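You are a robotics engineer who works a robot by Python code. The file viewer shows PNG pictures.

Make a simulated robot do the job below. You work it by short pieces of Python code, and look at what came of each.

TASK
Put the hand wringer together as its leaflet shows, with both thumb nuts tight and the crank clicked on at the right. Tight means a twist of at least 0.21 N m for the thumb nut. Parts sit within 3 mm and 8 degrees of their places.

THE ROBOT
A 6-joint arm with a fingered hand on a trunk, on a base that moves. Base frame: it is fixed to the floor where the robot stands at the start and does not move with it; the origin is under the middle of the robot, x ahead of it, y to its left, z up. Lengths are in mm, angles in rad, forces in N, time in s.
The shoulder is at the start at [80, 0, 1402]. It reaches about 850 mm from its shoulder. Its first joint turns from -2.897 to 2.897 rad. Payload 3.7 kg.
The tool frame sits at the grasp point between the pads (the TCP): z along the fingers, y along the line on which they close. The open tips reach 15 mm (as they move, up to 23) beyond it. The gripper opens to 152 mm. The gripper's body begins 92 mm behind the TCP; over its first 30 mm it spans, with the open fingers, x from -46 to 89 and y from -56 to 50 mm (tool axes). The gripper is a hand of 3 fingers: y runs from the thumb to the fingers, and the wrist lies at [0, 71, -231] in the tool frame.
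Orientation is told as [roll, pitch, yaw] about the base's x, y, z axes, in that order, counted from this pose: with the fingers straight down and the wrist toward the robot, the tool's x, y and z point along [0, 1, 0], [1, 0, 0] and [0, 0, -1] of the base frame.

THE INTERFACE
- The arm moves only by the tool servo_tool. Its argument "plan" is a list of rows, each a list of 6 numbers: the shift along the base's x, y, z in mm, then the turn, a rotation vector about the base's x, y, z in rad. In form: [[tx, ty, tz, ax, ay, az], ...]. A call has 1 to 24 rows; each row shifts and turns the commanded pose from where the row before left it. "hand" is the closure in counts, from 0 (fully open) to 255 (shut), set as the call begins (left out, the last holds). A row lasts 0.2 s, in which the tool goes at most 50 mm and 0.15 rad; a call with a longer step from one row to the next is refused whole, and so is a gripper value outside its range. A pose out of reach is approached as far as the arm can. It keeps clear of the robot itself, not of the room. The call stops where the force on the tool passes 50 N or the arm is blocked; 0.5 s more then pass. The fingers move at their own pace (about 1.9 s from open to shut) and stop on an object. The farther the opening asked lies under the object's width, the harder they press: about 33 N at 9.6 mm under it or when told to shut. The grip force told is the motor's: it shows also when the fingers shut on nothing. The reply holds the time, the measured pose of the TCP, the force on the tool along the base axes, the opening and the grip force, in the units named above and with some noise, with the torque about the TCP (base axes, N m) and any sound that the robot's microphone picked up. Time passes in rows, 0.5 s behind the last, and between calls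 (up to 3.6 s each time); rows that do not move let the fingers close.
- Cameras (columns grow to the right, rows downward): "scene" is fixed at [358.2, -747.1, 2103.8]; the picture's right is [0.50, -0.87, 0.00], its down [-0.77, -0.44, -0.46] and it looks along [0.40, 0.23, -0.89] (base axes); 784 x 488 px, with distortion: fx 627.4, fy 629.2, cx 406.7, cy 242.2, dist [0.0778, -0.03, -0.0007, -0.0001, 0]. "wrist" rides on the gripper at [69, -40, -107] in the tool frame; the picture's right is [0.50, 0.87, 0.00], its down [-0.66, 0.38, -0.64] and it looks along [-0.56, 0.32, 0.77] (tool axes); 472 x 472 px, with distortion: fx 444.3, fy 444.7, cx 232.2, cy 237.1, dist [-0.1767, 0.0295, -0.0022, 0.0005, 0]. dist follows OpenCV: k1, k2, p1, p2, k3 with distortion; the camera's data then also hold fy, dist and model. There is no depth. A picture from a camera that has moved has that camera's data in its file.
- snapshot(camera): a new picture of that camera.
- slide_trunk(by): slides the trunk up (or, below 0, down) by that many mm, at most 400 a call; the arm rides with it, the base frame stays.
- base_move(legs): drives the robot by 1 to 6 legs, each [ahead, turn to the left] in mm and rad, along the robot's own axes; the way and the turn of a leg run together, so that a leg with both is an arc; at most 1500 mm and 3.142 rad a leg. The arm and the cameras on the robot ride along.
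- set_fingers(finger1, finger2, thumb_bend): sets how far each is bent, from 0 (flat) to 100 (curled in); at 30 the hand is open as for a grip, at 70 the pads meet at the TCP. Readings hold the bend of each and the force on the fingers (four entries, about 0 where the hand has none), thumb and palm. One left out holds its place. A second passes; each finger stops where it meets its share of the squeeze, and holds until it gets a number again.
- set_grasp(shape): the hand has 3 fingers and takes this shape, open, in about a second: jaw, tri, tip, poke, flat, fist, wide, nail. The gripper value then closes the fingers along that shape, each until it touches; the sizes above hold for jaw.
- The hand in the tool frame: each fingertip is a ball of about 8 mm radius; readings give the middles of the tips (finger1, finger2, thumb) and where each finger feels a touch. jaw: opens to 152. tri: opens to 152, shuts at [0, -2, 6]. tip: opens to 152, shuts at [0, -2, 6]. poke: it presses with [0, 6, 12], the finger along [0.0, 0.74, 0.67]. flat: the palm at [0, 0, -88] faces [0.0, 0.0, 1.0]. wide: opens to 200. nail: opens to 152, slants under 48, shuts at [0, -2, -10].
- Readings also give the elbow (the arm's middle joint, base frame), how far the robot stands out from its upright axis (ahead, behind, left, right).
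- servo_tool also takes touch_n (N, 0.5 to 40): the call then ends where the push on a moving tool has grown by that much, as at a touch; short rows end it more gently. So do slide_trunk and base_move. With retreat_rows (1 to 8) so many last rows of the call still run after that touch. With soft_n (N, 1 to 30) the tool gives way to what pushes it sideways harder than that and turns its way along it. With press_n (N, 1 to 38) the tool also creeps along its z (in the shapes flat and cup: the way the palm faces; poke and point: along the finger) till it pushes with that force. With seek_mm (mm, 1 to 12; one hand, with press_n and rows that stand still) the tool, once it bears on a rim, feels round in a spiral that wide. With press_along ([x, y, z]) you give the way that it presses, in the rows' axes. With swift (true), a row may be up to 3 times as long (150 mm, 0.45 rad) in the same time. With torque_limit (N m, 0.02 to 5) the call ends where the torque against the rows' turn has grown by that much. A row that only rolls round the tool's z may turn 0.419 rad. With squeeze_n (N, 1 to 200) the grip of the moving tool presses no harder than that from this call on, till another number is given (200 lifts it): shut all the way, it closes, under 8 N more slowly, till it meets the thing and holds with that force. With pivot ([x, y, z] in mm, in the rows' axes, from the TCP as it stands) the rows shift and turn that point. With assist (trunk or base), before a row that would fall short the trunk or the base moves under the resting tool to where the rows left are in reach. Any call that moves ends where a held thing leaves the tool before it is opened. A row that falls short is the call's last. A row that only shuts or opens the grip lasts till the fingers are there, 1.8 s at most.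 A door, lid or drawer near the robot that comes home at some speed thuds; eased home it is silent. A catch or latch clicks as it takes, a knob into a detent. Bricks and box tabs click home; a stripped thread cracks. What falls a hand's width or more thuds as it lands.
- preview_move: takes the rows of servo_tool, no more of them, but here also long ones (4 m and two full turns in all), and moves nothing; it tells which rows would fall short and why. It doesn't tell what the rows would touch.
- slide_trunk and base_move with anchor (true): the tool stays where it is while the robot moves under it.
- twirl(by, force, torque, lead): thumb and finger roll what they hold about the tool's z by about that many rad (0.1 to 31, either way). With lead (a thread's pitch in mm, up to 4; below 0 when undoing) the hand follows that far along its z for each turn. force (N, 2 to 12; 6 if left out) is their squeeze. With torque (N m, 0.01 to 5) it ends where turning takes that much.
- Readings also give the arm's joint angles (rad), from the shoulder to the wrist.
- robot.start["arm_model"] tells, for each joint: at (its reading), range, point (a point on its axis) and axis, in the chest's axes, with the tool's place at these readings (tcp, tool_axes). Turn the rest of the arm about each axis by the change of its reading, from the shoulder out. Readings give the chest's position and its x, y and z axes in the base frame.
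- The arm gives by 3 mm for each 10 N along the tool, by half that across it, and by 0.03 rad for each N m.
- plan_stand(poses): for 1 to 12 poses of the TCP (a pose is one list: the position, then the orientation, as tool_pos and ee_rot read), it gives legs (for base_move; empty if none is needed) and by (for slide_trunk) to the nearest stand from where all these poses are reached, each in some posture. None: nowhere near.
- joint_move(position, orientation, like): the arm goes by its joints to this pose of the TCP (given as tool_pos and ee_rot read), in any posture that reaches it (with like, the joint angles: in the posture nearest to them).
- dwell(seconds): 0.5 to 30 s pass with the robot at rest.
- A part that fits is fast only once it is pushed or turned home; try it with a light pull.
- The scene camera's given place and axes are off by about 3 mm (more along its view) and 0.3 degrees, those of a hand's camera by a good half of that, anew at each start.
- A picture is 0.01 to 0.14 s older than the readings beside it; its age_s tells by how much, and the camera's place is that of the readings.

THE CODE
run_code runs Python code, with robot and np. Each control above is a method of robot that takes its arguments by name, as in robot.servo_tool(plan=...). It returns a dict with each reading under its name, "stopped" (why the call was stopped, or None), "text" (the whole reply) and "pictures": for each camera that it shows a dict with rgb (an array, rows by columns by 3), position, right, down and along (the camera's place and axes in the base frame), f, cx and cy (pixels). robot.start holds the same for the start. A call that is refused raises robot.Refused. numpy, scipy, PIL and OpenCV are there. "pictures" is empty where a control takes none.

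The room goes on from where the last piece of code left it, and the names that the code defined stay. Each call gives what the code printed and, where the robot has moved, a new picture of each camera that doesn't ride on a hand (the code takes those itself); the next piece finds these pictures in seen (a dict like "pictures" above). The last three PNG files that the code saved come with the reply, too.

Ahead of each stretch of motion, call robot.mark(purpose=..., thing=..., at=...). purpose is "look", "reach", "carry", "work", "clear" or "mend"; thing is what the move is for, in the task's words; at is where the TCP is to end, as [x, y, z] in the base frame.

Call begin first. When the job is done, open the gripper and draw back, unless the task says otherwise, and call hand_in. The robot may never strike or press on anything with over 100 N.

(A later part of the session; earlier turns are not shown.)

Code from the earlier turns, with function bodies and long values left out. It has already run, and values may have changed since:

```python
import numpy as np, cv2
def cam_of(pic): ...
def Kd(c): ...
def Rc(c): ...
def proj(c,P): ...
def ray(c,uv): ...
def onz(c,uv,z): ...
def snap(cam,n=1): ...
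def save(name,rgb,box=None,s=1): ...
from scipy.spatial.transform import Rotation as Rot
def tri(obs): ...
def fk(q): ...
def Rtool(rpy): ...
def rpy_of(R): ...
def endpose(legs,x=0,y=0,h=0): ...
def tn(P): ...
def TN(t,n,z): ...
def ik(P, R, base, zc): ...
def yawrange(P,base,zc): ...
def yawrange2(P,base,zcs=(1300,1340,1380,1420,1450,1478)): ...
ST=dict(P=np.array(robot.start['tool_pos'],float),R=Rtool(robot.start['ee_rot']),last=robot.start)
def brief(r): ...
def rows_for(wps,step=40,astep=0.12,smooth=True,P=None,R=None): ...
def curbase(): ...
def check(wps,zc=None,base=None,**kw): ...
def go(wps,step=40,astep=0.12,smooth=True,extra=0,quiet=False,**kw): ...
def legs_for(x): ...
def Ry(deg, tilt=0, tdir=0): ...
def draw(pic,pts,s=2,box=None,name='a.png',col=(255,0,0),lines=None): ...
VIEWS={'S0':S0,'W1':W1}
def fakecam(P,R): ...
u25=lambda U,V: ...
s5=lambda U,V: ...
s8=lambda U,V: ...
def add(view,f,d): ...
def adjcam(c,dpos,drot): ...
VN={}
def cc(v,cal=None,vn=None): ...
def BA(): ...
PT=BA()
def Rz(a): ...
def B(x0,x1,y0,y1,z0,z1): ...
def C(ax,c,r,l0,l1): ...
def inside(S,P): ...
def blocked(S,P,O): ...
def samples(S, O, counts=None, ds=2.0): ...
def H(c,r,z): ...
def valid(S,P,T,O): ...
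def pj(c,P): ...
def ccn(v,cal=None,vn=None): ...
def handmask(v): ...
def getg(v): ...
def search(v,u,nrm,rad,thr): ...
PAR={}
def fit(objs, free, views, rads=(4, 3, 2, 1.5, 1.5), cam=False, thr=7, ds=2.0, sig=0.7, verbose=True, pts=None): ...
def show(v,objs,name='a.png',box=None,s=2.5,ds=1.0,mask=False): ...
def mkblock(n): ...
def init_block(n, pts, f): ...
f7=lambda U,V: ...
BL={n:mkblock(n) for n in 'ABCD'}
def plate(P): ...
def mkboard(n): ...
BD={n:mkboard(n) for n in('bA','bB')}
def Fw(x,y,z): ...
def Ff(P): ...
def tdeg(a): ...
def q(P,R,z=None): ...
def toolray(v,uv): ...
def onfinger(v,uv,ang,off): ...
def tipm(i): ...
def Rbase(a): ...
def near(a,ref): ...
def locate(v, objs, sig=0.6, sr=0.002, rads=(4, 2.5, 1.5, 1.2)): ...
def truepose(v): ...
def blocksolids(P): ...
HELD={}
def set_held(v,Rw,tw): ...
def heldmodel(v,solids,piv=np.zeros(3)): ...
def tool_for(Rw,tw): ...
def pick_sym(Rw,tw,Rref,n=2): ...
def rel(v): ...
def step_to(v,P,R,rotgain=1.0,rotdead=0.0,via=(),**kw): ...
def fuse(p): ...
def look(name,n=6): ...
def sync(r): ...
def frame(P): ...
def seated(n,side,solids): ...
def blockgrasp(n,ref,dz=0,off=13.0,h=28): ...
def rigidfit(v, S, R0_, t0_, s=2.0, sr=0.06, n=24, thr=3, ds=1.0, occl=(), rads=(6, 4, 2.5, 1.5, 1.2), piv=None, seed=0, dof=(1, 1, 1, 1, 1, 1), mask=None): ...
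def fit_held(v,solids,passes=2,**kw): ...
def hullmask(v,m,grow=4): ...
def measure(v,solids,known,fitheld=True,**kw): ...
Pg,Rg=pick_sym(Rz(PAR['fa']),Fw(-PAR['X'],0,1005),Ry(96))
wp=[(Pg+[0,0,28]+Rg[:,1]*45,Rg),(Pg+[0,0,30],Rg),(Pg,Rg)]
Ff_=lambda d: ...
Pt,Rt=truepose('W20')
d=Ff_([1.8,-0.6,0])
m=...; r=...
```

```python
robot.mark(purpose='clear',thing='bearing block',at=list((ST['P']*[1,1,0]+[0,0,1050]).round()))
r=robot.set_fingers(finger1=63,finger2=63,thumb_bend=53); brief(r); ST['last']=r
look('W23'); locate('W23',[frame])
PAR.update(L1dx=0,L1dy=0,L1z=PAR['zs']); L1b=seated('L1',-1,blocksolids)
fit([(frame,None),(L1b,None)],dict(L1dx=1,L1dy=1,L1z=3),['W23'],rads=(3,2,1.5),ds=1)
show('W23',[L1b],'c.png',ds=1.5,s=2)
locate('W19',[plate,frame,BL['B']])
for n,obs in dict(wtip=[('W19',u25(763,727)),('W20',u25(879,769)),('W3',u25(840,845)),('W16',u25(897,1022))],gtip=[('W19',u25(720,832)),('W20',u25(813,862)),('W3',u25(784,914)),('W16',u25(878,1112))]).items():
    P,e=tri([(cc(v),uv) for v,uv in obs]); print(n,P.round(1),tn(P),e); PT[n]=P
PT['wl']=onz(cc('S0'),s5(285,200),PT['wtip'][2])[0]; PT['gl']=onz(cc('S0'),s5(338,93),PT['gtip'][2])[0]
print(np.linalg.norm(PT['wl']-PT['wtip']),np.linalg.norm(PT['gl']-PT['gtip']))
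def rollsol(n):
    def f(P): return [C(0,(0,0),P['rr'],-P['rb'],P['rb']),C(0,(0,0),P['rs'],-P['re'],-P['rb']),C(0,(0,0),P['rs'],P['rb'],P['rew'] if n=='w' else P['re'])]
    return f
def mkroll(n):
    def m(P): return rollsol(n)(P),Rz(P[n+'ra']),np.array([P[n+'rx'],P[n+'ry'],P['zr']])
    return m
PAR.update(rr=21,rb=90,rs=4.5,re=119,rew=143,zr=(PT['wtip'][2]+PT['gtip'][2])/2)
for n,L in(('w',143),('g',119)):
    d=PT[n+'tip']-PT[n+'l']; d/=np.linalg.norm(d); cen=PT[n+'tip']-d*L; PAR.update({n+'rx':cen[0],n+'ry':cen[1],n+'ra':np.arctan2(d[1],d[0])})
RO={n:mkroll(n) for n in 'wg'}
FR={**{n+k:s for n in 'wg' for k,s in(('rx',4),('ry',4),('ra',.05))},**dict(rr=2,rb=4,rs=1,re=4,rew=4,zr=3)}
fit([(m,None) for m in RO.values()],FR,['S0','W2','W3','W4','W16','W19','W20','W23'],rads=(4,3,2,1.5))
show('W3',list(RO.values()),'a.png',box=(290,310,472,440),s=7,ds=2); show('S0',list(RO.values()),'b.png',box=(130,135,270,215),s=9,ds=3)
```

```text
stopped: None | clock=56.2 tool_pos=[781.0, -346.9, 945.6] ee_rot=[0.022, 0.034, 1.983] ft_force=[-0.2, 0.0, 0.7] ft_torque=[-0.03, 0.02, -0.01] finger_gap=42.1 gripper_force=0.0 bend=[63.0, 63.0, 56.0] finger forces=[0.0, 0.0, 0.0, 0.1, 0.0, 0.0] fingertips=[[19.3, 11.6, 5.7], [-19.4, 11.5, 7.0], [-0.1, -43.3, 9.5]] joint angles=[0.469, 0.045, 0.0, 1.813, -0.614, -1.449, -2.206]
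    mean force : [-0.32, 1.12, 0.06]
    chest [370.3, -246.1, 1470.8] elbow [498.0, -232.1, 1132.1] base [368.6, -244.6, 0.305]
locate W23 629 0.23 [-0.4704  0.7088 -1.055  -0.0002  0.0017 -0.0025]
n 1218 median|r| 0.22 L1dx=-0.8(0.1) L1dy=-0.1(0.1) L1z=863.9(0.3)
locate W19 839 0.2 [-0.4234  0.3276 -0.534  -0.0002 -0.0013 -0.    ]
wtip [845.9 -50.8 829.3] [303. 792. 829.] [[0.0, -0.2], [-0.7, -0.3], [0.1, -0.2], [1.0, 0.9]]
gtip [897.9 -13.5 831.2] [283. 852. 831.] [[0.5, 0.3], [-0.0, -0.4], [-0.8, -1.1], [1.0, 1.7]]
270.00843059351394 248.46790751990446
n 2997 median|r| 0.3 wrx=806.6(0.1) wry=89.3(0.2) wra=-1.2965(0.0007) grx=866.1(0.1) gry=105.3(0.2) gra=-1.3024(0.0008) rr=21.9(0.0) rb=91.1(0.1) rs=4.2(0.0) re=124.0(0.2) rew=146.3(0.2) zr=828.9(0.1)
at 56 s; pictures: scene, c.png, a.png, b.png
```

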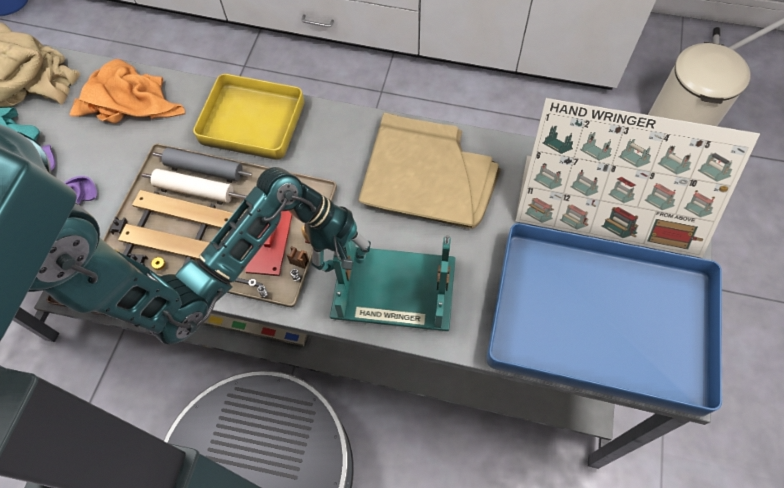

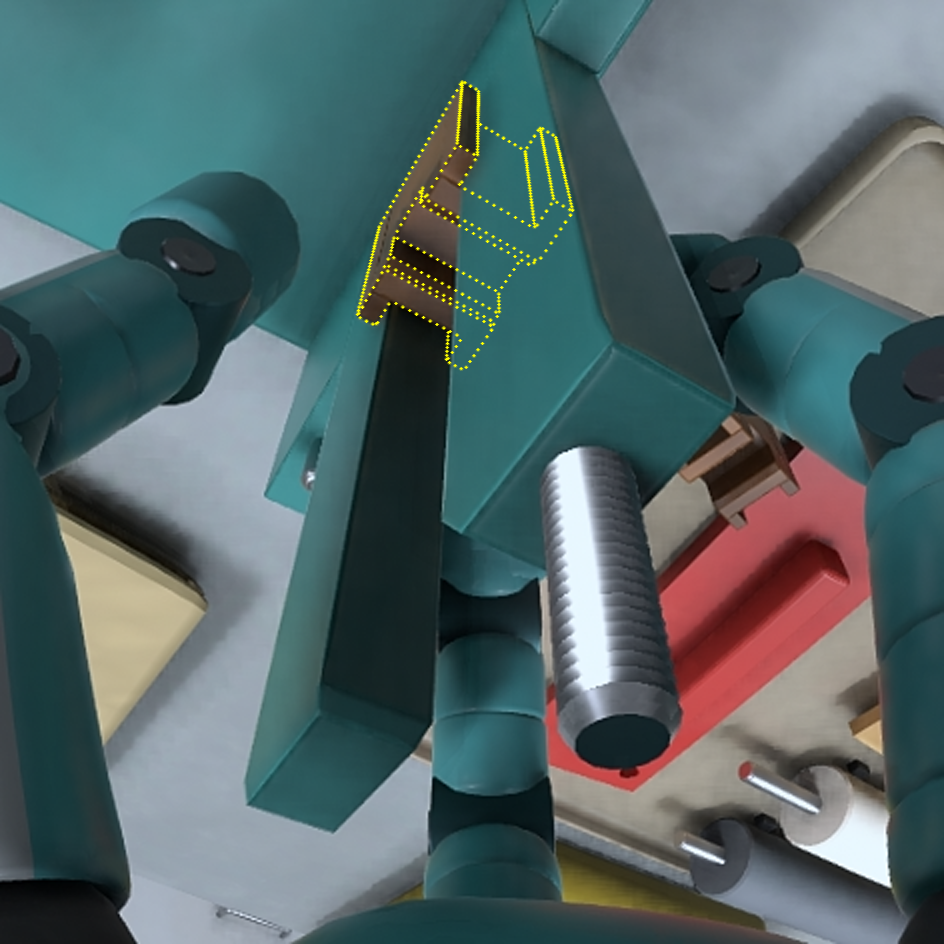

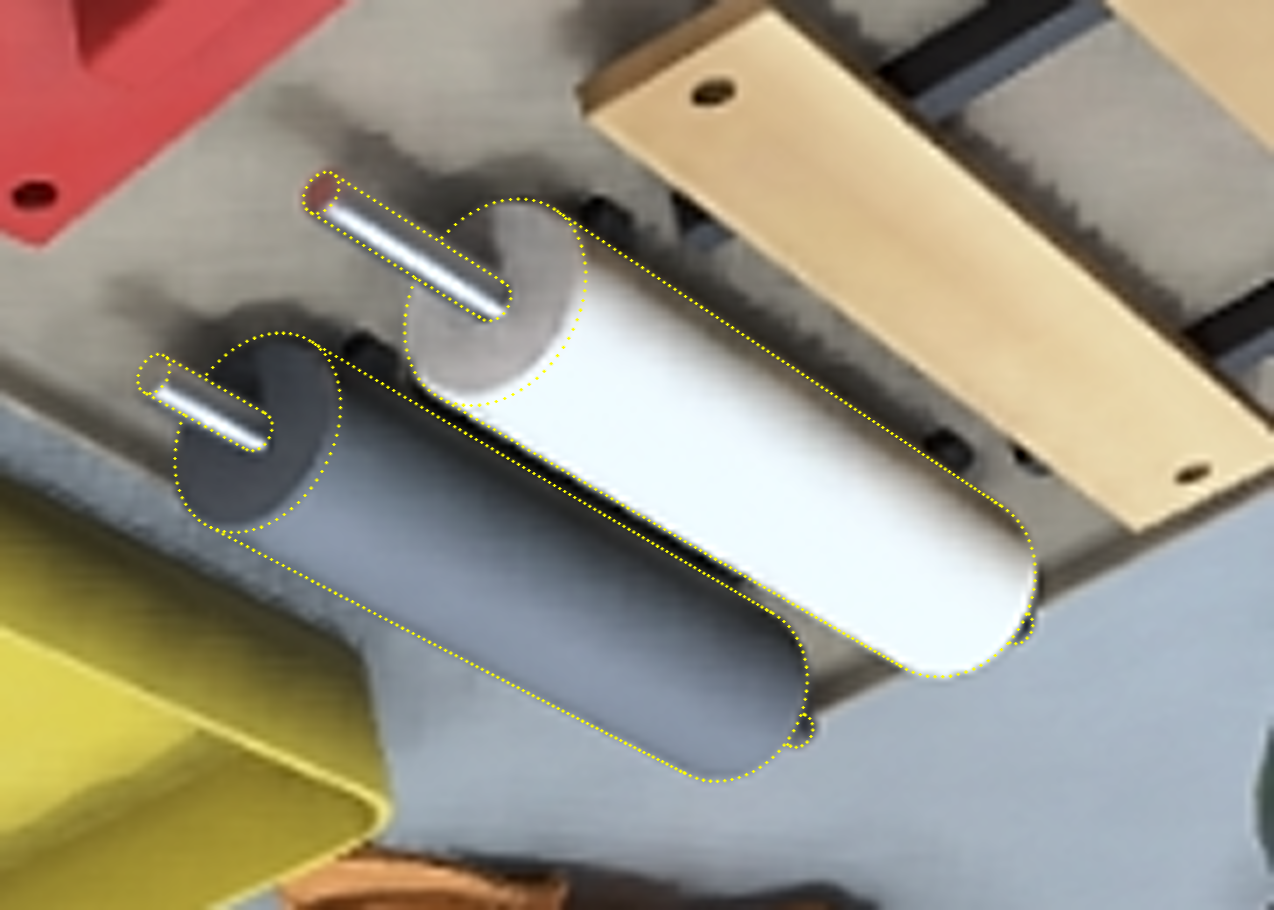

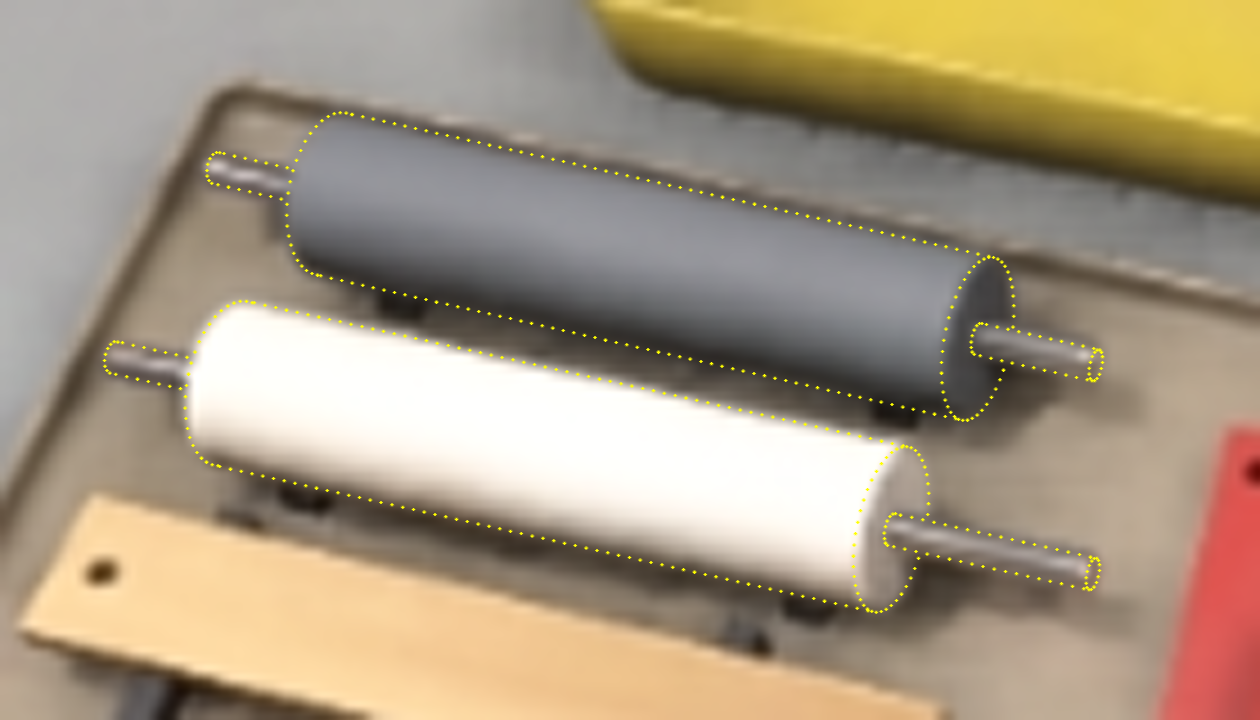

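```python
b,zc=curbase()
aw=tdeg(PAR['wra'])+90; print('white normal',aw,tn([PAR['wrx'],PAR['wry'],0]),tn([PAR['grx'],PAR['gry'],0]),tn([PAR['bAx'],PAR['bAy'],0]))
Cw=np.array([PAR['wrx'],PAR['wry'],PAR['zr']])
for tilt in (8,12,16,20):
    for z in (1470,1430,1400,1370,1340):
        R=Ry(60+aw,tilt,aw); R2=Ry(65.8,tilt,5.8)
        f=lambda P,R:(lambda o:'OUT' if not o else '%.2f/%d'%(o[0][1],o[0][3]))(ik(P,R,b,z))
        print(tilt,z,'pick',f(Cw+[0,0,10],R),'lift',f(Cw+[0,0,80],R),'mid',f(TN(380,780,1000),R),f(TN(560,770,1050),R2),'hover',f(Fw(0,0,1050),R2),'place',f(Fw(0,0,910),R2))
```

```text
white normal -1.7859120589439783 [157. 796.   0.] [160. 858.   0.] [160. 733.   0.]
8 1470 pick OUT lift 0.25/604 mid -0.13/487 0.08/473 hover 0.22/437 place 0.64/512
8 1430 pick OUT lift 0.00/583 mid -0.23/469 -0.01/459 hover 0.11/421 place 0.51/488
8 1400 pick 0.25/604 lift -0.12/569 mid -0.30/457 -0.08/450 hover 0.03/412 place 0.42/471
8 1370 pick 0.05/588 lift -0.22/556 mid -0.36/447 -0.14/443 hover -0.05/404 place 0.33/455
8 1340 pick -0.08/573 lift -0.31/544 mid -0.42/439 -0.20/438 hover -0.12/399 place 0.25/441
12 1470 pick OUT lift 0.18/592 mid -0.10/473 0.11/460 hover 0.24/427 place 0.68/505
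12 1430 pick OUT lift -0.00/571 mid -0.20/455 0.01/445 hover 0.12/412 place 0.55/480
12 1400 pick 0.18/592 lift -0.11/556 mid -0.27/443 -0.06/436 hover 0.04/402 place 0.46/462
12 1370 pick 0.04/576 lift -0.21/543 mid -0.34/432 -0.13/429 hover -0.04/394 place 0.36/446
12 1340 pick -0.08/561 lift -0.30/531 mid -0.40/424 -0.19/424 hover -0.12/389 place 0.27/432
16 1470 pick OUT lift 0.17/582 mid -0.06/460 0.14/448 hover 0.27/419 place 0.72/498
16 1430 pick 0.34/599 lift 0.00/560 mid -0.17/441 0.03/432 hover 0.14/403 place 0.59/473
16 1400 pick 0.17/582 lift -0.10/545 mid -0.24/428 -0.04/423 hover 0.05/393 place 0.49/455
16 1370 pick 0.04/565 lift -0.20/532 mid -0.31/417 -0.12/415 hover -0.03/385 place 0.39/439
16 1340 pick -0.07/550 lift -0.28/519 mid -0.37/408 -0.18/410 hover -0.11/379 place 0.30/424
20 1470 pick OUT lift 0.17/572 mid -0.02/448 0.18/436 hover 0.30/412 place 0.77/493
20 1430 pick 0.32/590 lift 0.02/550 mid -0.13/428 0.06/420 hover 0.17/395 place 0.63/467
20 1400 pick 0.17/572 lift -0.08/535 mid -0.20/415 -0.02/410 hover 0.07/384 place 0.53/449
20 1370 pick 0.05/555 lift -0.17/521 mid -0.27/403 -0.10/402 hover -0.02/376 place 0.43/432
20 1340 pick -0.05/540 lift -0.26/508 mid -0.34/394 -0.17/397 hover -0.11/370 place 0.33/417
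at 56 s; pictures: none, as the robot has not moved
```

```python
for tilt in (-10,0,6,12):
    for z in (1470,1440,1410,1380):
        R=Ry(120+aw,tilt,aw); R2=Ry(125.8,tilt,5.8)
        f=lambda P,R:(lambda o:'OUT' if not o else '%.2f/%d/q7 %.2f'%(o[0][1],o[0][3],o[0][0][6]))(ik(P,R,b,z))
        print(tilt,z,'pick',f(Cw+[0,0,10],R),'lift',f(Cw+[0,0,80],R),'mid',f(TN(380,780,1000),R),f(TN(560,770,1050),R2),'hover',f(Fw(0,10,1045),R2),'place',f(Fw(0,10,910),R2))
```

```text
-10 1470 pick OUT lift 0.34/605/q7 -1.44 mid 0.27/489/q7 -2.22 0.27/475/q7 -2.73 hover -0.05/446/q7 -3.05 place 0.08/519/q7 -2.92
-10 1440 pick OUT lift 0.41/589/q7 -1.58 mid 0.19/475/q7 -2.28 0.23/464/q7 -2.77 hover -0.07/434/q7 -3.07 place 0.04/500/q7 -2.96
-10 1410 pick OUT lift 0.29/575/q7 -1.66 mid 0.11/463/q7 -2.34 0.19/455/q7 -2.81 hover -0.09/424/q7 -3.10 place 0.02/483/q7 -2.99
-10 1380 pick 0.46/595/q7 -1.54 lift 0.19/562/q7 -1.73 mid 0.03/453/q7 -2.41 0.15/447/q7 -2.85 hover -0.12/416/q7 -3.12 place -0.01/467/q7 -3.01
0 1470 pick OUT lift 0.49/578/q7 -1.44 mid 0.36/456/q7 -2.15 0.31/443/q7 -2.69 hover -0.03/424/q7 -3.03 place 0.02/501/q7 -2.98
0 1440 pick 0.45/602/q7 -1.27 lift 0.38/562/q7 -1.53 mid 0.28/441/q7 -2.22 0.28/431/q7 -2.72 hover -0.04/411/q7 -3.04 place 0.01/481/q7 -2.99
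0 1410 pick 0.53/584/q7 -1.41 lift 0.29/546/q7 -1.61 mid 0.19/427/q7 -2.28 0.25/421/q7 -2.76 hover -0.05/400/q7 -3.05 place -0.00/463/q7 -3.01
0 1380 pick 0.42/567/q7 -1.50 lift 0.21/532/q7 -1.68 mid 0.11/416/q7 -2.34 0.21/413/q7 -2.79 hover -0.05/391/q7 -3.06 place -0.01/447/q7 -3.02
6 1470 pick OUT lift 0.50/565/q7 -1.39 mid 0.43/438/q7 -2.10 0.34/427/q7 -2.67 hover -0.02/414/q7 -3.02 place -0.03/493/q7 -3.03
6 1440 pick 0.65/590/q7 -1.24 lift 0.40/548/q7 -1.48 mid 0.35/422/q7 -2.16 0.31/414/q7 -2.69 hover -0.02/400/q7 -3.02 place -0.03/474/q7 -3.03
6 1410 pick 0.53/571/q7 -1.36 lift 0.32/532/q7 -1.56 mid 0.26/408/q7 -2.23 0.28/403/q7 -2.72 hover -0.02/389/q7 -3.02 place -0.02/455/q7 -3.03
6 1380 pick 0.43/553/q7 -1.45 lift 0.24/517/q7 -1.63 mid 0.18/395/q7 -2.29 0.25/394/q7 -2.75 hover -0.02/379/q7 -3.02 place -0.02/437/q7 -3.03
12 1470 pick 0.49/600/q7 -1.01 lift 0.52/555/q7 -1.32 mid 0.51/424/q7 -2.04 0.36/413/q7 -2.64 hover -0.02/407/q7 -3.02 place -0.09/489/q7 -3.10
12 1440 pick 0.65/580/q7 -1.18 lift 0.43/537/q7 -1.41 mid 0.43/407/q7 -2.10 0.34/399/q7 -2.66 hover -0.01/392/q7 -3.01 place -0.07/469/q7 -3.08
12 1410 pick 0.55/561/q7 -1.29 lift 0.35/520/q7 -1.50 mid 0.34/391/q7 -2.17 0.32/387/q7 -2.69 hover 0.00/380/q7 -3.00 place -0.06/449/q7 -3.06
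12 1380 pick 0.46/542/q7 -1.38 lift 0.28/504/q7 -1.58 mid 0.25/377/q7 -2.24 0.29/377/q7 -2.71 hover 0.01/369/q7 -2.99 place -0.04/431/q7 -3.04
at 56 s; pictures: none, as the robot has not moved
```

```python
FD=np.array([[np.cos(a),np.sin(a),0] for a in np.radians([30,150,270])])
bend_of=lambda r:30+(84-np.array(r,float))/1.9
def bends_for_axis(P,R,c,u,dists):
    # radius of each fingertip at which its ball lies 'dist' from the line (c,u)
    ct=R.T@(c-P); ut=R.T@u; out=[]
    for i in range(3):
        rr=np.linspace(110,8,1021); Q=FD[i]*rr[:,None]+[0,0,6.3]-ct; d=np.linalg.norm(Q-np.outer(Q@ut,ut),axis=1); k=np.argmax(d<=dists[i]); out.append(rr[k])
    return np.array(out)
def rollgrasp(n,yawoff=115,tilt=5,o=13.8,h=6.8,along=0):
    a=tdeg(PAR[n+'ra'])+90; R=Ry(yawoff+a,tilt,a); u=Rz(PAR[n+'ra'])@[1,0,0]; nu=Rz(PAR[n+'ra'])@[0,1,0]; c=np.array([PAR[n+'rx'],PAR[n+'ry'],PAR['zr']])
    return c+u*along+nu*o+[0,0,h]-R[:,2]*6.3,R,c,u,nu
Pw_,Rw_,c,u,nu=rollgrasp('w')
rp=bends_for_axis(Pw_,Rw_,c,u,[32.7,31.8,31.8]); rcl=bends_for_axis(Pw_,Rw_,c,u,[29,29,29]); print(rp,bend_of(rp),rcl,bend_of(rcl))
for i in range(3):
    Q=Pw_+Rw_@(FD[i]*rp[i]+[0,0,6.3])-c; print(i,np.round([Q@u,Q@nu,Q[2]],1))
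sync(ST['last']); P0=ST['P'].copy()
wp=[(P0*[1,1,0]+[0,0,1048],None),(TN(500,655,1062),Ry(100,2,0)),(TN(330,730,1020),Ry(108,5,0)),(Pw_+[0,0,112]+TN(25,-25,0),Rw_)]
rows=check(wp,step=36)
print(q(Pw_,Rw_,1430))
```

```text
[46.7 29.5 40.1] [49.63157895 58.68421053 53.10526316] [42.9 24.6 33.4] [51.63157895 61.26315789 56.63157895]
0 [ -4.1 -32.5   2.7]
1 [-24.2  30.7   8.3]
2 [36.3 30.7  8.3]
16 rows: ['0.56/431/q7 -2.2', '0.50/419/q7 -2.2', '0.39/396/q7 -2.3', '0.28/376/q7 -2.4', '0.21/358/q7 -2.4', '0.15/343/q7 -2.4', '0.13/342/q7 -2.3', '0.13/351/q7 -2.2', '0.12/362/q7 -2.1', '0.13/376/q7 -2.1', '0.13/393/q7 -2.0', '0.14/412/q7 -1.9', '0.16/435/q7 -1.8', '0.19/460/q7 -1.7', '0.22/486/q7 -1.6', '0.26/513/q7 -1.6', '0.29/527/q7 -1.5']
m0.57 D596 q=[-0.56  0.66  0.    0.6  -0.75 -1.39 -1.19] elbow [ 220.  559. 1182.]
at 56 s; pictures: none, as the robot has not moved
```

```python
robot.mark(purpose='reach',thing='white roller',at=list(Pw_.round()))
r=go(wp,step=36,squeeze_n=200)
r=robot.slide_trunk(by=-50); brief(r); sync(r)
r=robot.set_fingers(finger1=49.6,finger2=58.7,thumb_bend=53.1); brief(r); ST['last']=r
left=[*RO.values(),*BD.values()]
look('W24'); Pt,Rt=locate('W24',left); print('true-target',(Pt-Pw_).round(2),Rot.from_matrix(Rt@Rw_.T).as_rotvec().round(4))
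show('W24',left,'a.png',ds=2)
```

```text
stopped: None | clock=60.0 tool_pos=[802.9, 64.3, 954.9] ee_rot=[-0.078, 0.04, 2.28] ft_force=[-0.1, -0.6, 0.4] ft_torque=[-0.02, 0.01, -0.01] finger_gap=40.7 gripper_force=0.0 bend=[63.0, 63.0, 53.0] finger forces=[0.1, 0.1, 0.0, 0.1, 0.0, 0.1] fingertips=[[19.3, 11.6, 5.7], [-18.4, 10.9, 5.5], [0.1, -41.1, 6.0]] joint angles=[-0.548, 0.447, 0.0, 1.271, -0.75, -1.717, -1.511]
    joints allow a turn about the tool's z of : [0.524, -1.396]
    chest [370.3, -246.3, 1470.8] elbow [561.1, -88.0, 1176.6] base [368.6, -244.6, 0.305]
    meas-cmd [-0.1  2.8  0.9] [-0.003 -0.001  0.   ]
stopped: None | clock=61.2 tool_pos=[801.7, 63.4, 906.4] ee_rot=[-0.078, 0.038, 2.28] ft_force=[0.2, -0.8, 0.2] ft_torque=[-0.03, 0.02, 0.03] finger_gap=40.7 gripper_force=0.1 bend=[63.0, 63.0, 53.0] finger forces=[0.0, 0.0, 0.0, 0.1, 0.1, 0.0] fingertips=[[19.3, 11.6, 5.7], [-18.4, 10.9, 5.5], [0.1, -41.1, 6.0]] joint angles=[-0.548, 0.447, 0.0, 1.276, -0.75, -1.721, -1.515]
    chest [370.3, -247.1, 1421.4] elbow [565.5, -84.6, 1126.5] base [368.6, -244.6, 0.305]
stopped: None | clock=62.0 tool_pos=[801.7, 63.4, 905.9] ee_rot=[-0.078, 0.038, 2.28] ft_force=[0.7, 0.0, -0.2] ft_torque=[0.03, 0.0, -0.01] finger_gap=61.5 gripper_force=0.1 bend=[49.0, 58.0, 53.0] finger forces=[0.0, 0.1, 0.1, 0.1, 0.0, 0.1] fingertips=[[41.2, 24.1, 6.2], [-27.3, 15.9, 5.5], [0.1, -41.1, 6.0]] joint angles=[-0.548, 0.447, 0.0, 1.274, -0.749, -1.721, -1.513]
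    mean force : [0.06, -0.24, 0.39]
    chest [370.5, -246.9, 1421.4] elbow [565.5, -84.6, 1126.5] base [368.6, -244.6, 0.305]
locate W24 597 0.2 [ 0.6443  0.8657  0.0222 -0.0003  0.0026 -0.0008]
true-target [-15.68 -29.33  63.39] [-0.0032  0.0029 -0.0022]
at 62 s; pictures: scene, a.png
```

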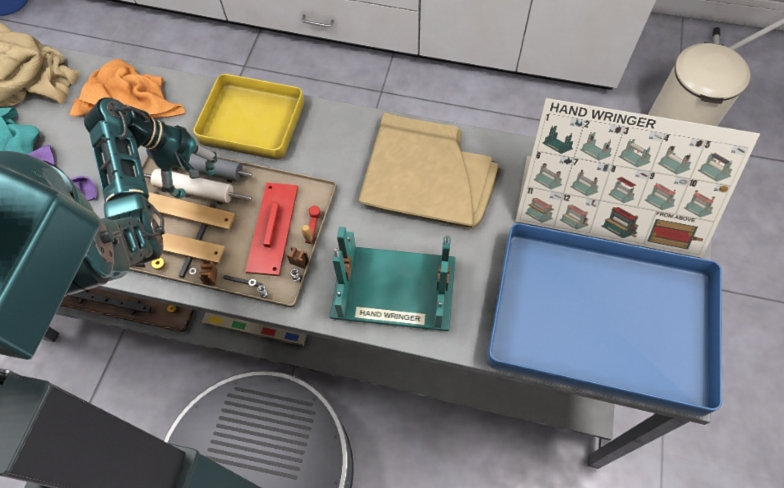

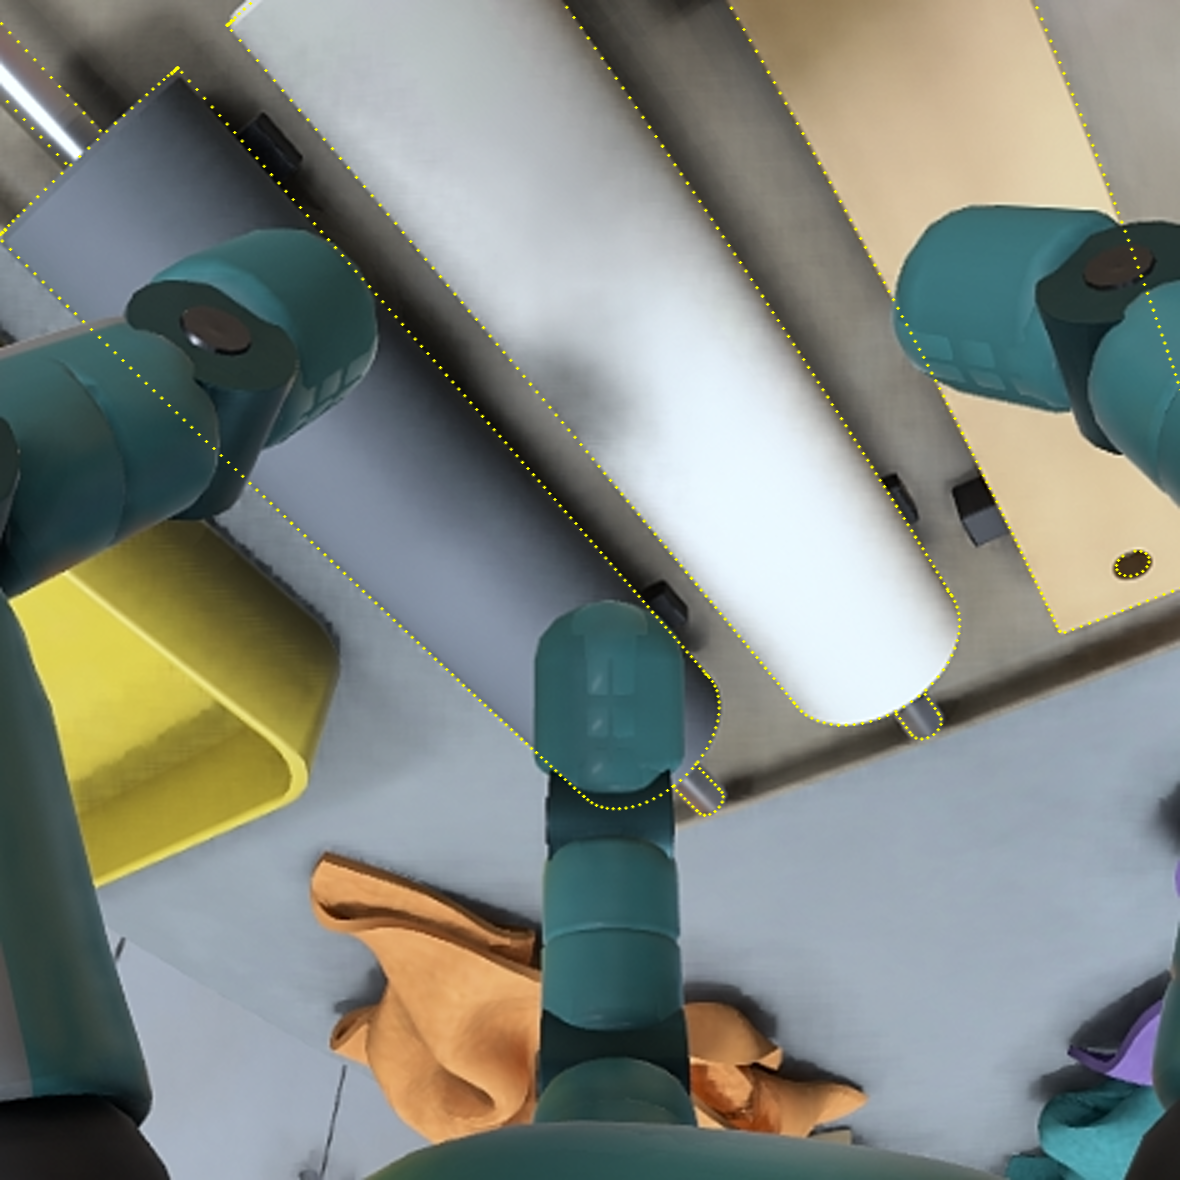

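```python
HELD.clear()
Pw_,Rw_,c,u,nu=rollgrasp('w',o=13.2)
r=step_to('W24',Pw_+[0,0,20],Rw_,rotdead=.012,via=[(Pw_+[0,0,36],None)],step=16,extra=1)
def tips_rel(v,c,u,nu):
    Pt,Rt=truepose(v); Q=Pt+VIEWS[v]['tips']@Rt.T-c; print('tips along,normal,z',np.c_[Q@u,Q@nu,Q[:,2]].round(1).tolist()); return np.c_[Q@u,Q@nu,Q[:,2]]
look('W25'); Pt,Rt=locate('W25',left); T=tips_rel('W25',c,u,nu)
dn=30.8-T[1:,1].mean(); dz=8.3-T[1:,2].mean(); print(dn,dz)
ST['P'],ST['R']=Pt,Rt
r=go([(Pt+nu*dn*.9+[0,0,-5],None),(Pt+nu*dn*.9+[0,0,dz],None)],step=4,smooth=False,touch_n=3,extra=1)
look('W26'); Pt,Rt=locate('W26',left); T=tips_rel('W26',c,u,nu); show('W26',left,'a.png',ds=2)
```

```text
stopped: None | clock=63.4 tool_pos=[817.7, 93.2, 862.1] ee_rot=[-0.078, 0.038, 2.28] ft_force=[0.2, 0.1, -0.2] ft_torque=[0.0, 0.0, -0.04] finger_gap=62.1 gripper_force=0.2 bend=[49.0, 58.0, 53.0] finger forces=[0.0, 0.1, 0.0, 0.0, 0.0, 0.1] fingertips=[[41.8, 23.6, 5.8], [-27.3, 15.9, 5.5], [0.1, -41.1, 6.0]] joint angles=[-0.564, 0.597, 0.0, 0.84, -0.738, -1.522, -1.309]
    joints allow a turn about the tool's z of : [0.524, -1.396]
    chest [370.5, -247.0, 1421.4] elbow [588.0, -54.8, 1157.4] base [368.6, -244.6, 0.305]
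    meas-cmd [-1.   0.5  0.1] [ 0.002 -0.003  0.002]
locate W25 419 0.2 [ 0.8018 -0.0579  0.1776 -0.0009  0.005  -0.0033]
tips along,normal,z [[-3.8, -34.3, 22.7], [-25.7, 31.4, 28.4], [37.5, 30.5, 27.9]]
-0.18224819803089432 -19.836718602870075
stopped: None | clock=64.9 tool_pos=[816.6, 91.4, 840.8] ee_rot=[-0.078, 0.038, 2.28] ft_force=[1.1, -1.1, -0.6] ft_torque=[0.06, -0.01, 0.01] finger_gap=62.1 gripper_force=0.0 bend=[49.0, 58.0, 53.0] finger forces=[0.1, 0.0, 0.1, 0.0, 0.1, 0.0] fingertips=[[41.8, 23.6, 5.8], [-27.3, 15.9, 5.5], [0.1, -41.1, 6.0]] joint angles=[-0.564, 0.623, 0.0, 0.712, -0.745, -1.449, -1.241]
    joints allow a turn about the tool's z of : [0.349, -1.396]
    chest [370.5, -246.8, 1421.4] elbow [591.6, -47.7, 1164.6] base [368.6, -244.6, 0.305]
    meas-cmd [-2.3 -1.2 -0.7] [ 0.001 -0.004  0.004]
locate W26 392 0.22 [ 0.8717  0.3768  1.6958  0.      0.0045 -0.0026]
tips along,normal,z [[-2.5, -35.2, 3.5], [-24.5, 30.5, 9.3], [38.7, 29.6, 8.7]]
at 65 s; pictures: scene, a.png
```

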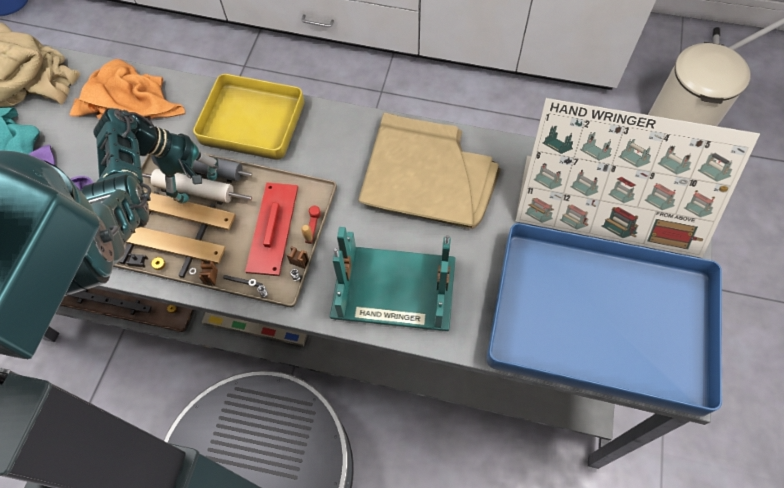

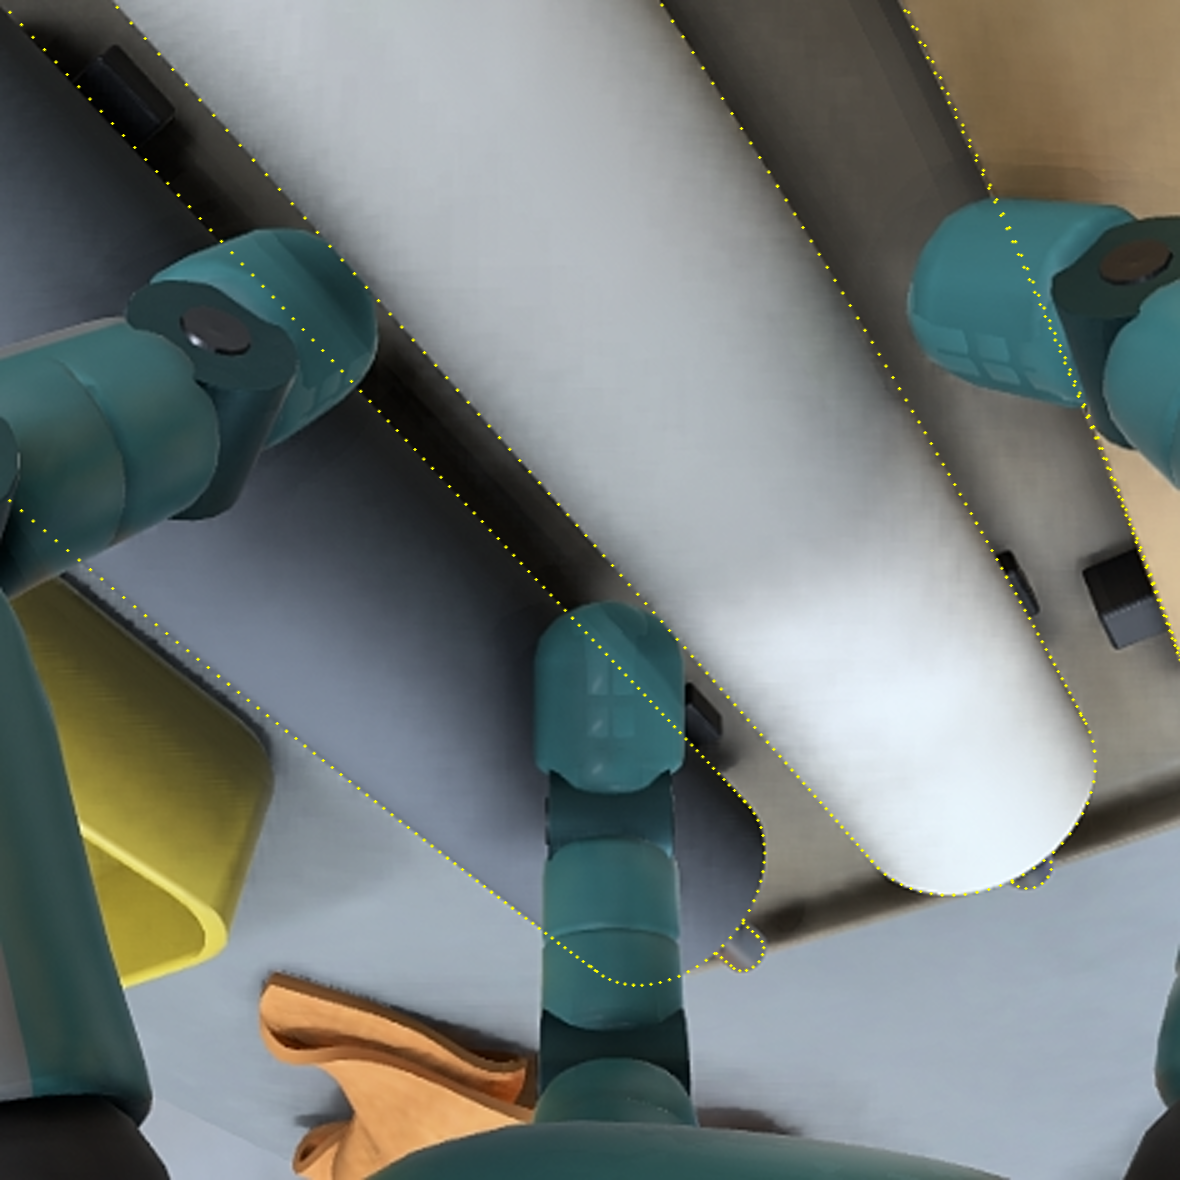

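```python
r=robot.set_fingers(finger1=70,finger2=62,thumb_bend=56.5); brief(r); ST['last']=r
r=robot.servo_tool(plan=[[0]*6]*2); brief(r); ST['last']=r
look('W27'); VN['W27']=VN['W26'].copy(); show('W27',left,'a.png',ds=2)
```

```text
stopped: None | clock=66.1 tool_pos=[816.9, 93.0, 844.3] ee_rot=[-0.077, 0.036, 2.281] ft_force=[-0.8, 0.8, 4.4] ft_torque=[-0.04, 0.14, 0.05] finger_gap=49.8 gripper_force=7.5 bend=[51.0, 62.0, 57.0] finger forces=[7.7, 6.2, 0.0, 0.0, 1.5, 0.1] fingertips=[[35.2, 20.6, 14.2], [-21.5, 10.8, 6.6], [-0.8, -32.8, 5.5]] joint angles=[-0.564, 0.627, 0.0, 0.714, -0.742, -1.452, -1.248]
    mean force : [-0.25, 0.12, 2.73]
    touch : [[29.8, 18.0, 14.9], [-15.7, 15.3, 13.0], [5.6, -31.2, 8.5]]
    chest [369.9, -247.2, 1421.5] elbow [592.3, -47.4, 1165.9] base [368.6, -244.6, 0.305]
stopped: None | clock=66.5 tool_pos=[816.9, 93.1, 844.3] ee_rot=[-0.077, 0.036, 2.281] ft_force=[-0.6, 0.5, 3.9] ft_torque=[-0.03, 0.13, 0.05] finger_gap=49.9 gripper_force=7.3 bend=[51.0, 62.0, 56.0] finger forces=[7.8, 6.4, 0.0, 0.0, 1.3, 0.0] fingertips=[[35.2, 20.6, 14.2], [-21.5, 10.8, 6.6], [-0.8, -32.8, 5.5]] joint angles=[-0.564, 0.627, 0.0, 0.716, -0.742, -1.452, -1.248]
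    mean force : [-0.46, 0.56, 4.09]
    touch : [[30.3, 18.3, 15.2], [-16.0, 14.9, 13.1], [5.8, -31.2, 9.5]]
    joints allow a turn about the tool's z of : [0.349, -1.396]
    chest [369.9, -247.2, 1421.4] elbow [593.0, -48.1, 1163.8] base [368.6, -244.6, 0.305]
at 67 s; pictures: scene, a.png
```

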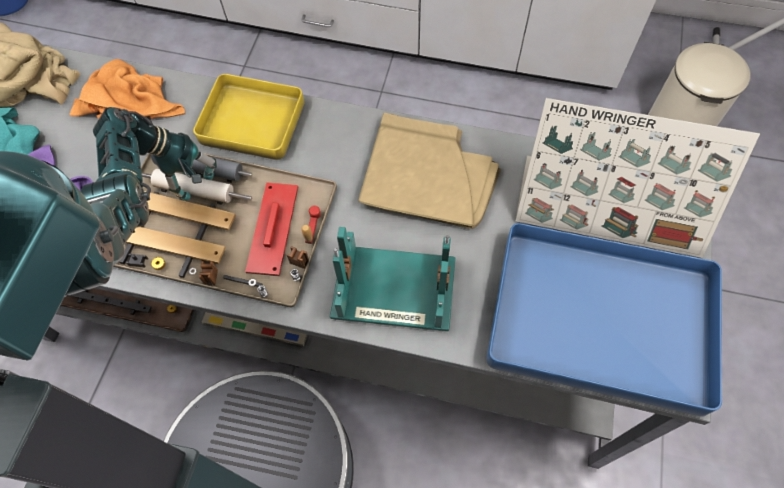

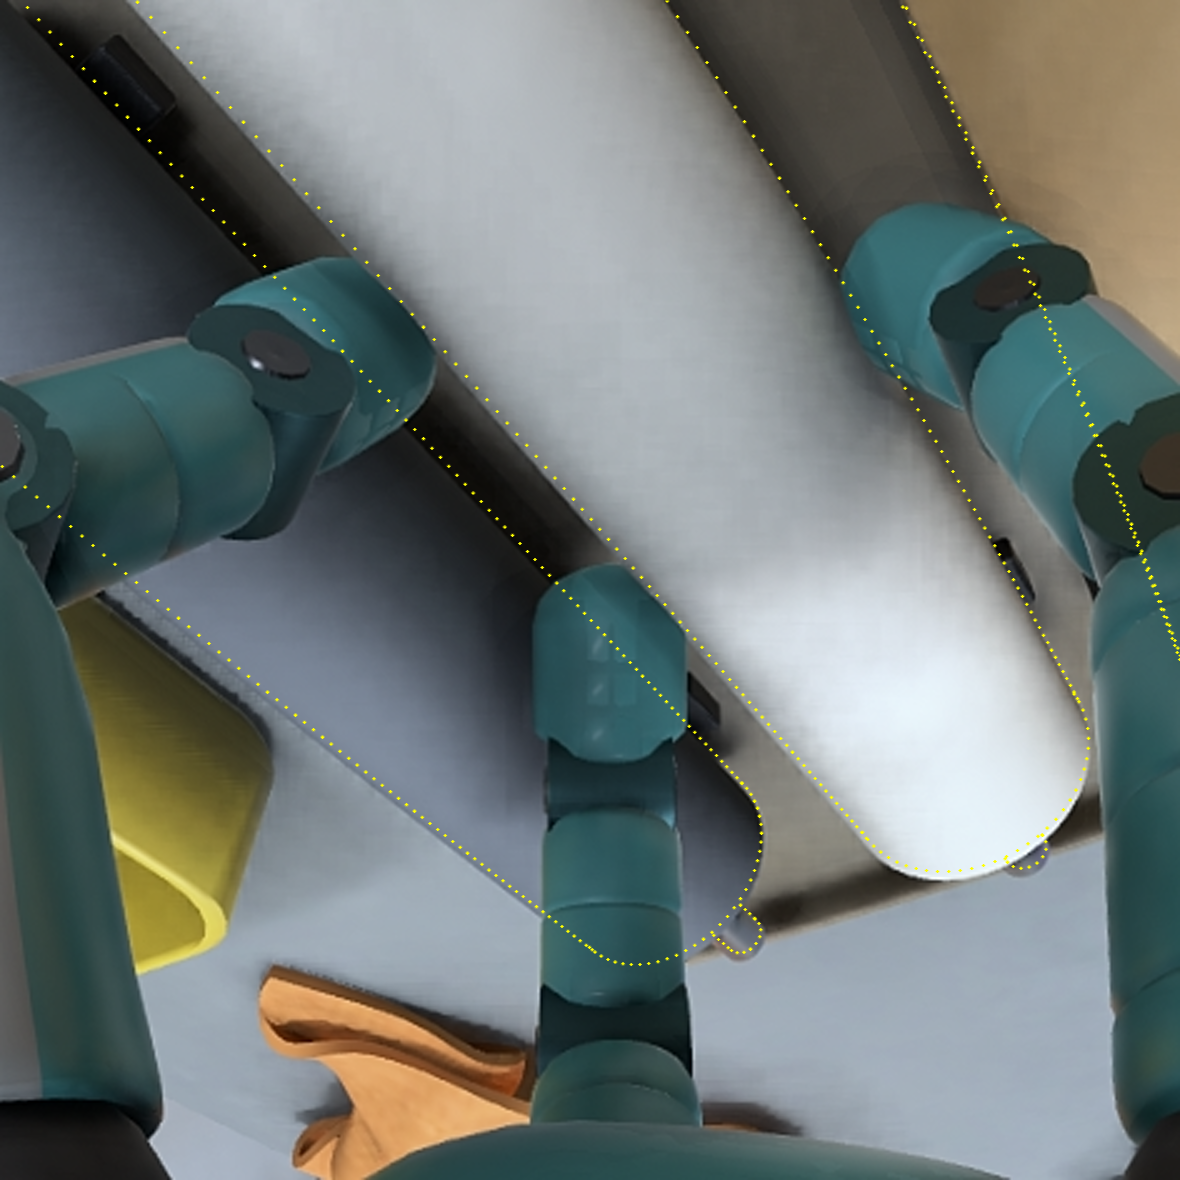

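```python
locate('W27',[RO['g'],*BD.values()],sig=1)
_,Rw,tw=RO['w'](PAR); set_held('W27',Rw,tw)
robot.mark(purpose='carry',thing='white roller',at=list(Fw(0,12,915).round()))
sync(ST['last']); P0=ST['P'].copy()
r=go([(P0+[0,0,22],None)],step=6,extra=2)
look('W28'); locate('W28',[RO['g'],*BD.values()]); m=fit_held('W28',rollsol('w'),s=2,sr=.03,n=16,ds=2); show('W28',[m],'a.png',ds=2); 
Pt,Rt=truepose('W28'); print((Pt+Rt@HELD['t']-c).round(1),(Rt@HELD['R'])[:,0].round(3),u.round(3))
```

```text
locate W27 165 0.13 [ 0.3323  0.0469 -0.6547  0.0026  0.0007 -0.0044]
stopped: stopped in row 6: the held thing left the tool; the commanded pose is now the measured one | clock=68.1 tool_pos=[815.1, 91.1, 863.6] ee_rot=[-0.076, 0.038, 2.28] ft_force=[-3.7, -0.6, 4.4] ft_torque=[-0.03, 0.14, -0.01] finger_gap=38.4 gripper_force=2.8 bend=[58.0, 63.0, 55.0] finger forces=[5.4, 1.1, 0.0, 0.0, 0.0, 0.0] fingertips=[[21.7, 13.4, 14.2], [-18.8, 10.7, 5.3], [0.1, -35.3, 5.9]] joint angles=[-0.564, 0.588, 0.0, 0.86, -0.737, -1.534, -1.321]
    touch : [[18.2, 10.8, 18.5], [-14.5, 14.9, 14.9], None]
    joints allow a turn about the tool's z of : [0.524, -1.396]
    stopped in row 6 : the held thing left the tool; the commanded pose is now the measured one
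    chest [368.0, -246.8, 1421.7] elbow [586.1, -54.7, 1152.9] base [368.5, -244.6, 0.305]
    meas-cmd [-2.8 -1.4 -2.7] [-0.002 -0.001 -0.001]
locate W28 225 0.16 [ 0.0745  0.6636 -0.4306  0.002   0.     -0.0031]
rigidfit W28 pts 101 scores [56, 53, 53, 53, 52, 52] dx [ 0.98  0.04 -0.7 ] [0.8 0.1 1.6]
rigidfit W28 pts 99 scores [54, 36, 22, 9] dx [ 0.14 -0.87  0.23] [0.4 0.2 0.2]
held t [11.17  4.01 15.01] axes [[0.392, -0.92, 0.022], [-0.918, -0.389, 0.082], [-0.067, -0.053, -0.996]]
[-0.1 -2.4 18.4] [ 0.302 -0.953 -0.019] [ 0.271 -0.963  0.   ]
at 68 s; pictures: scene, a.png
```

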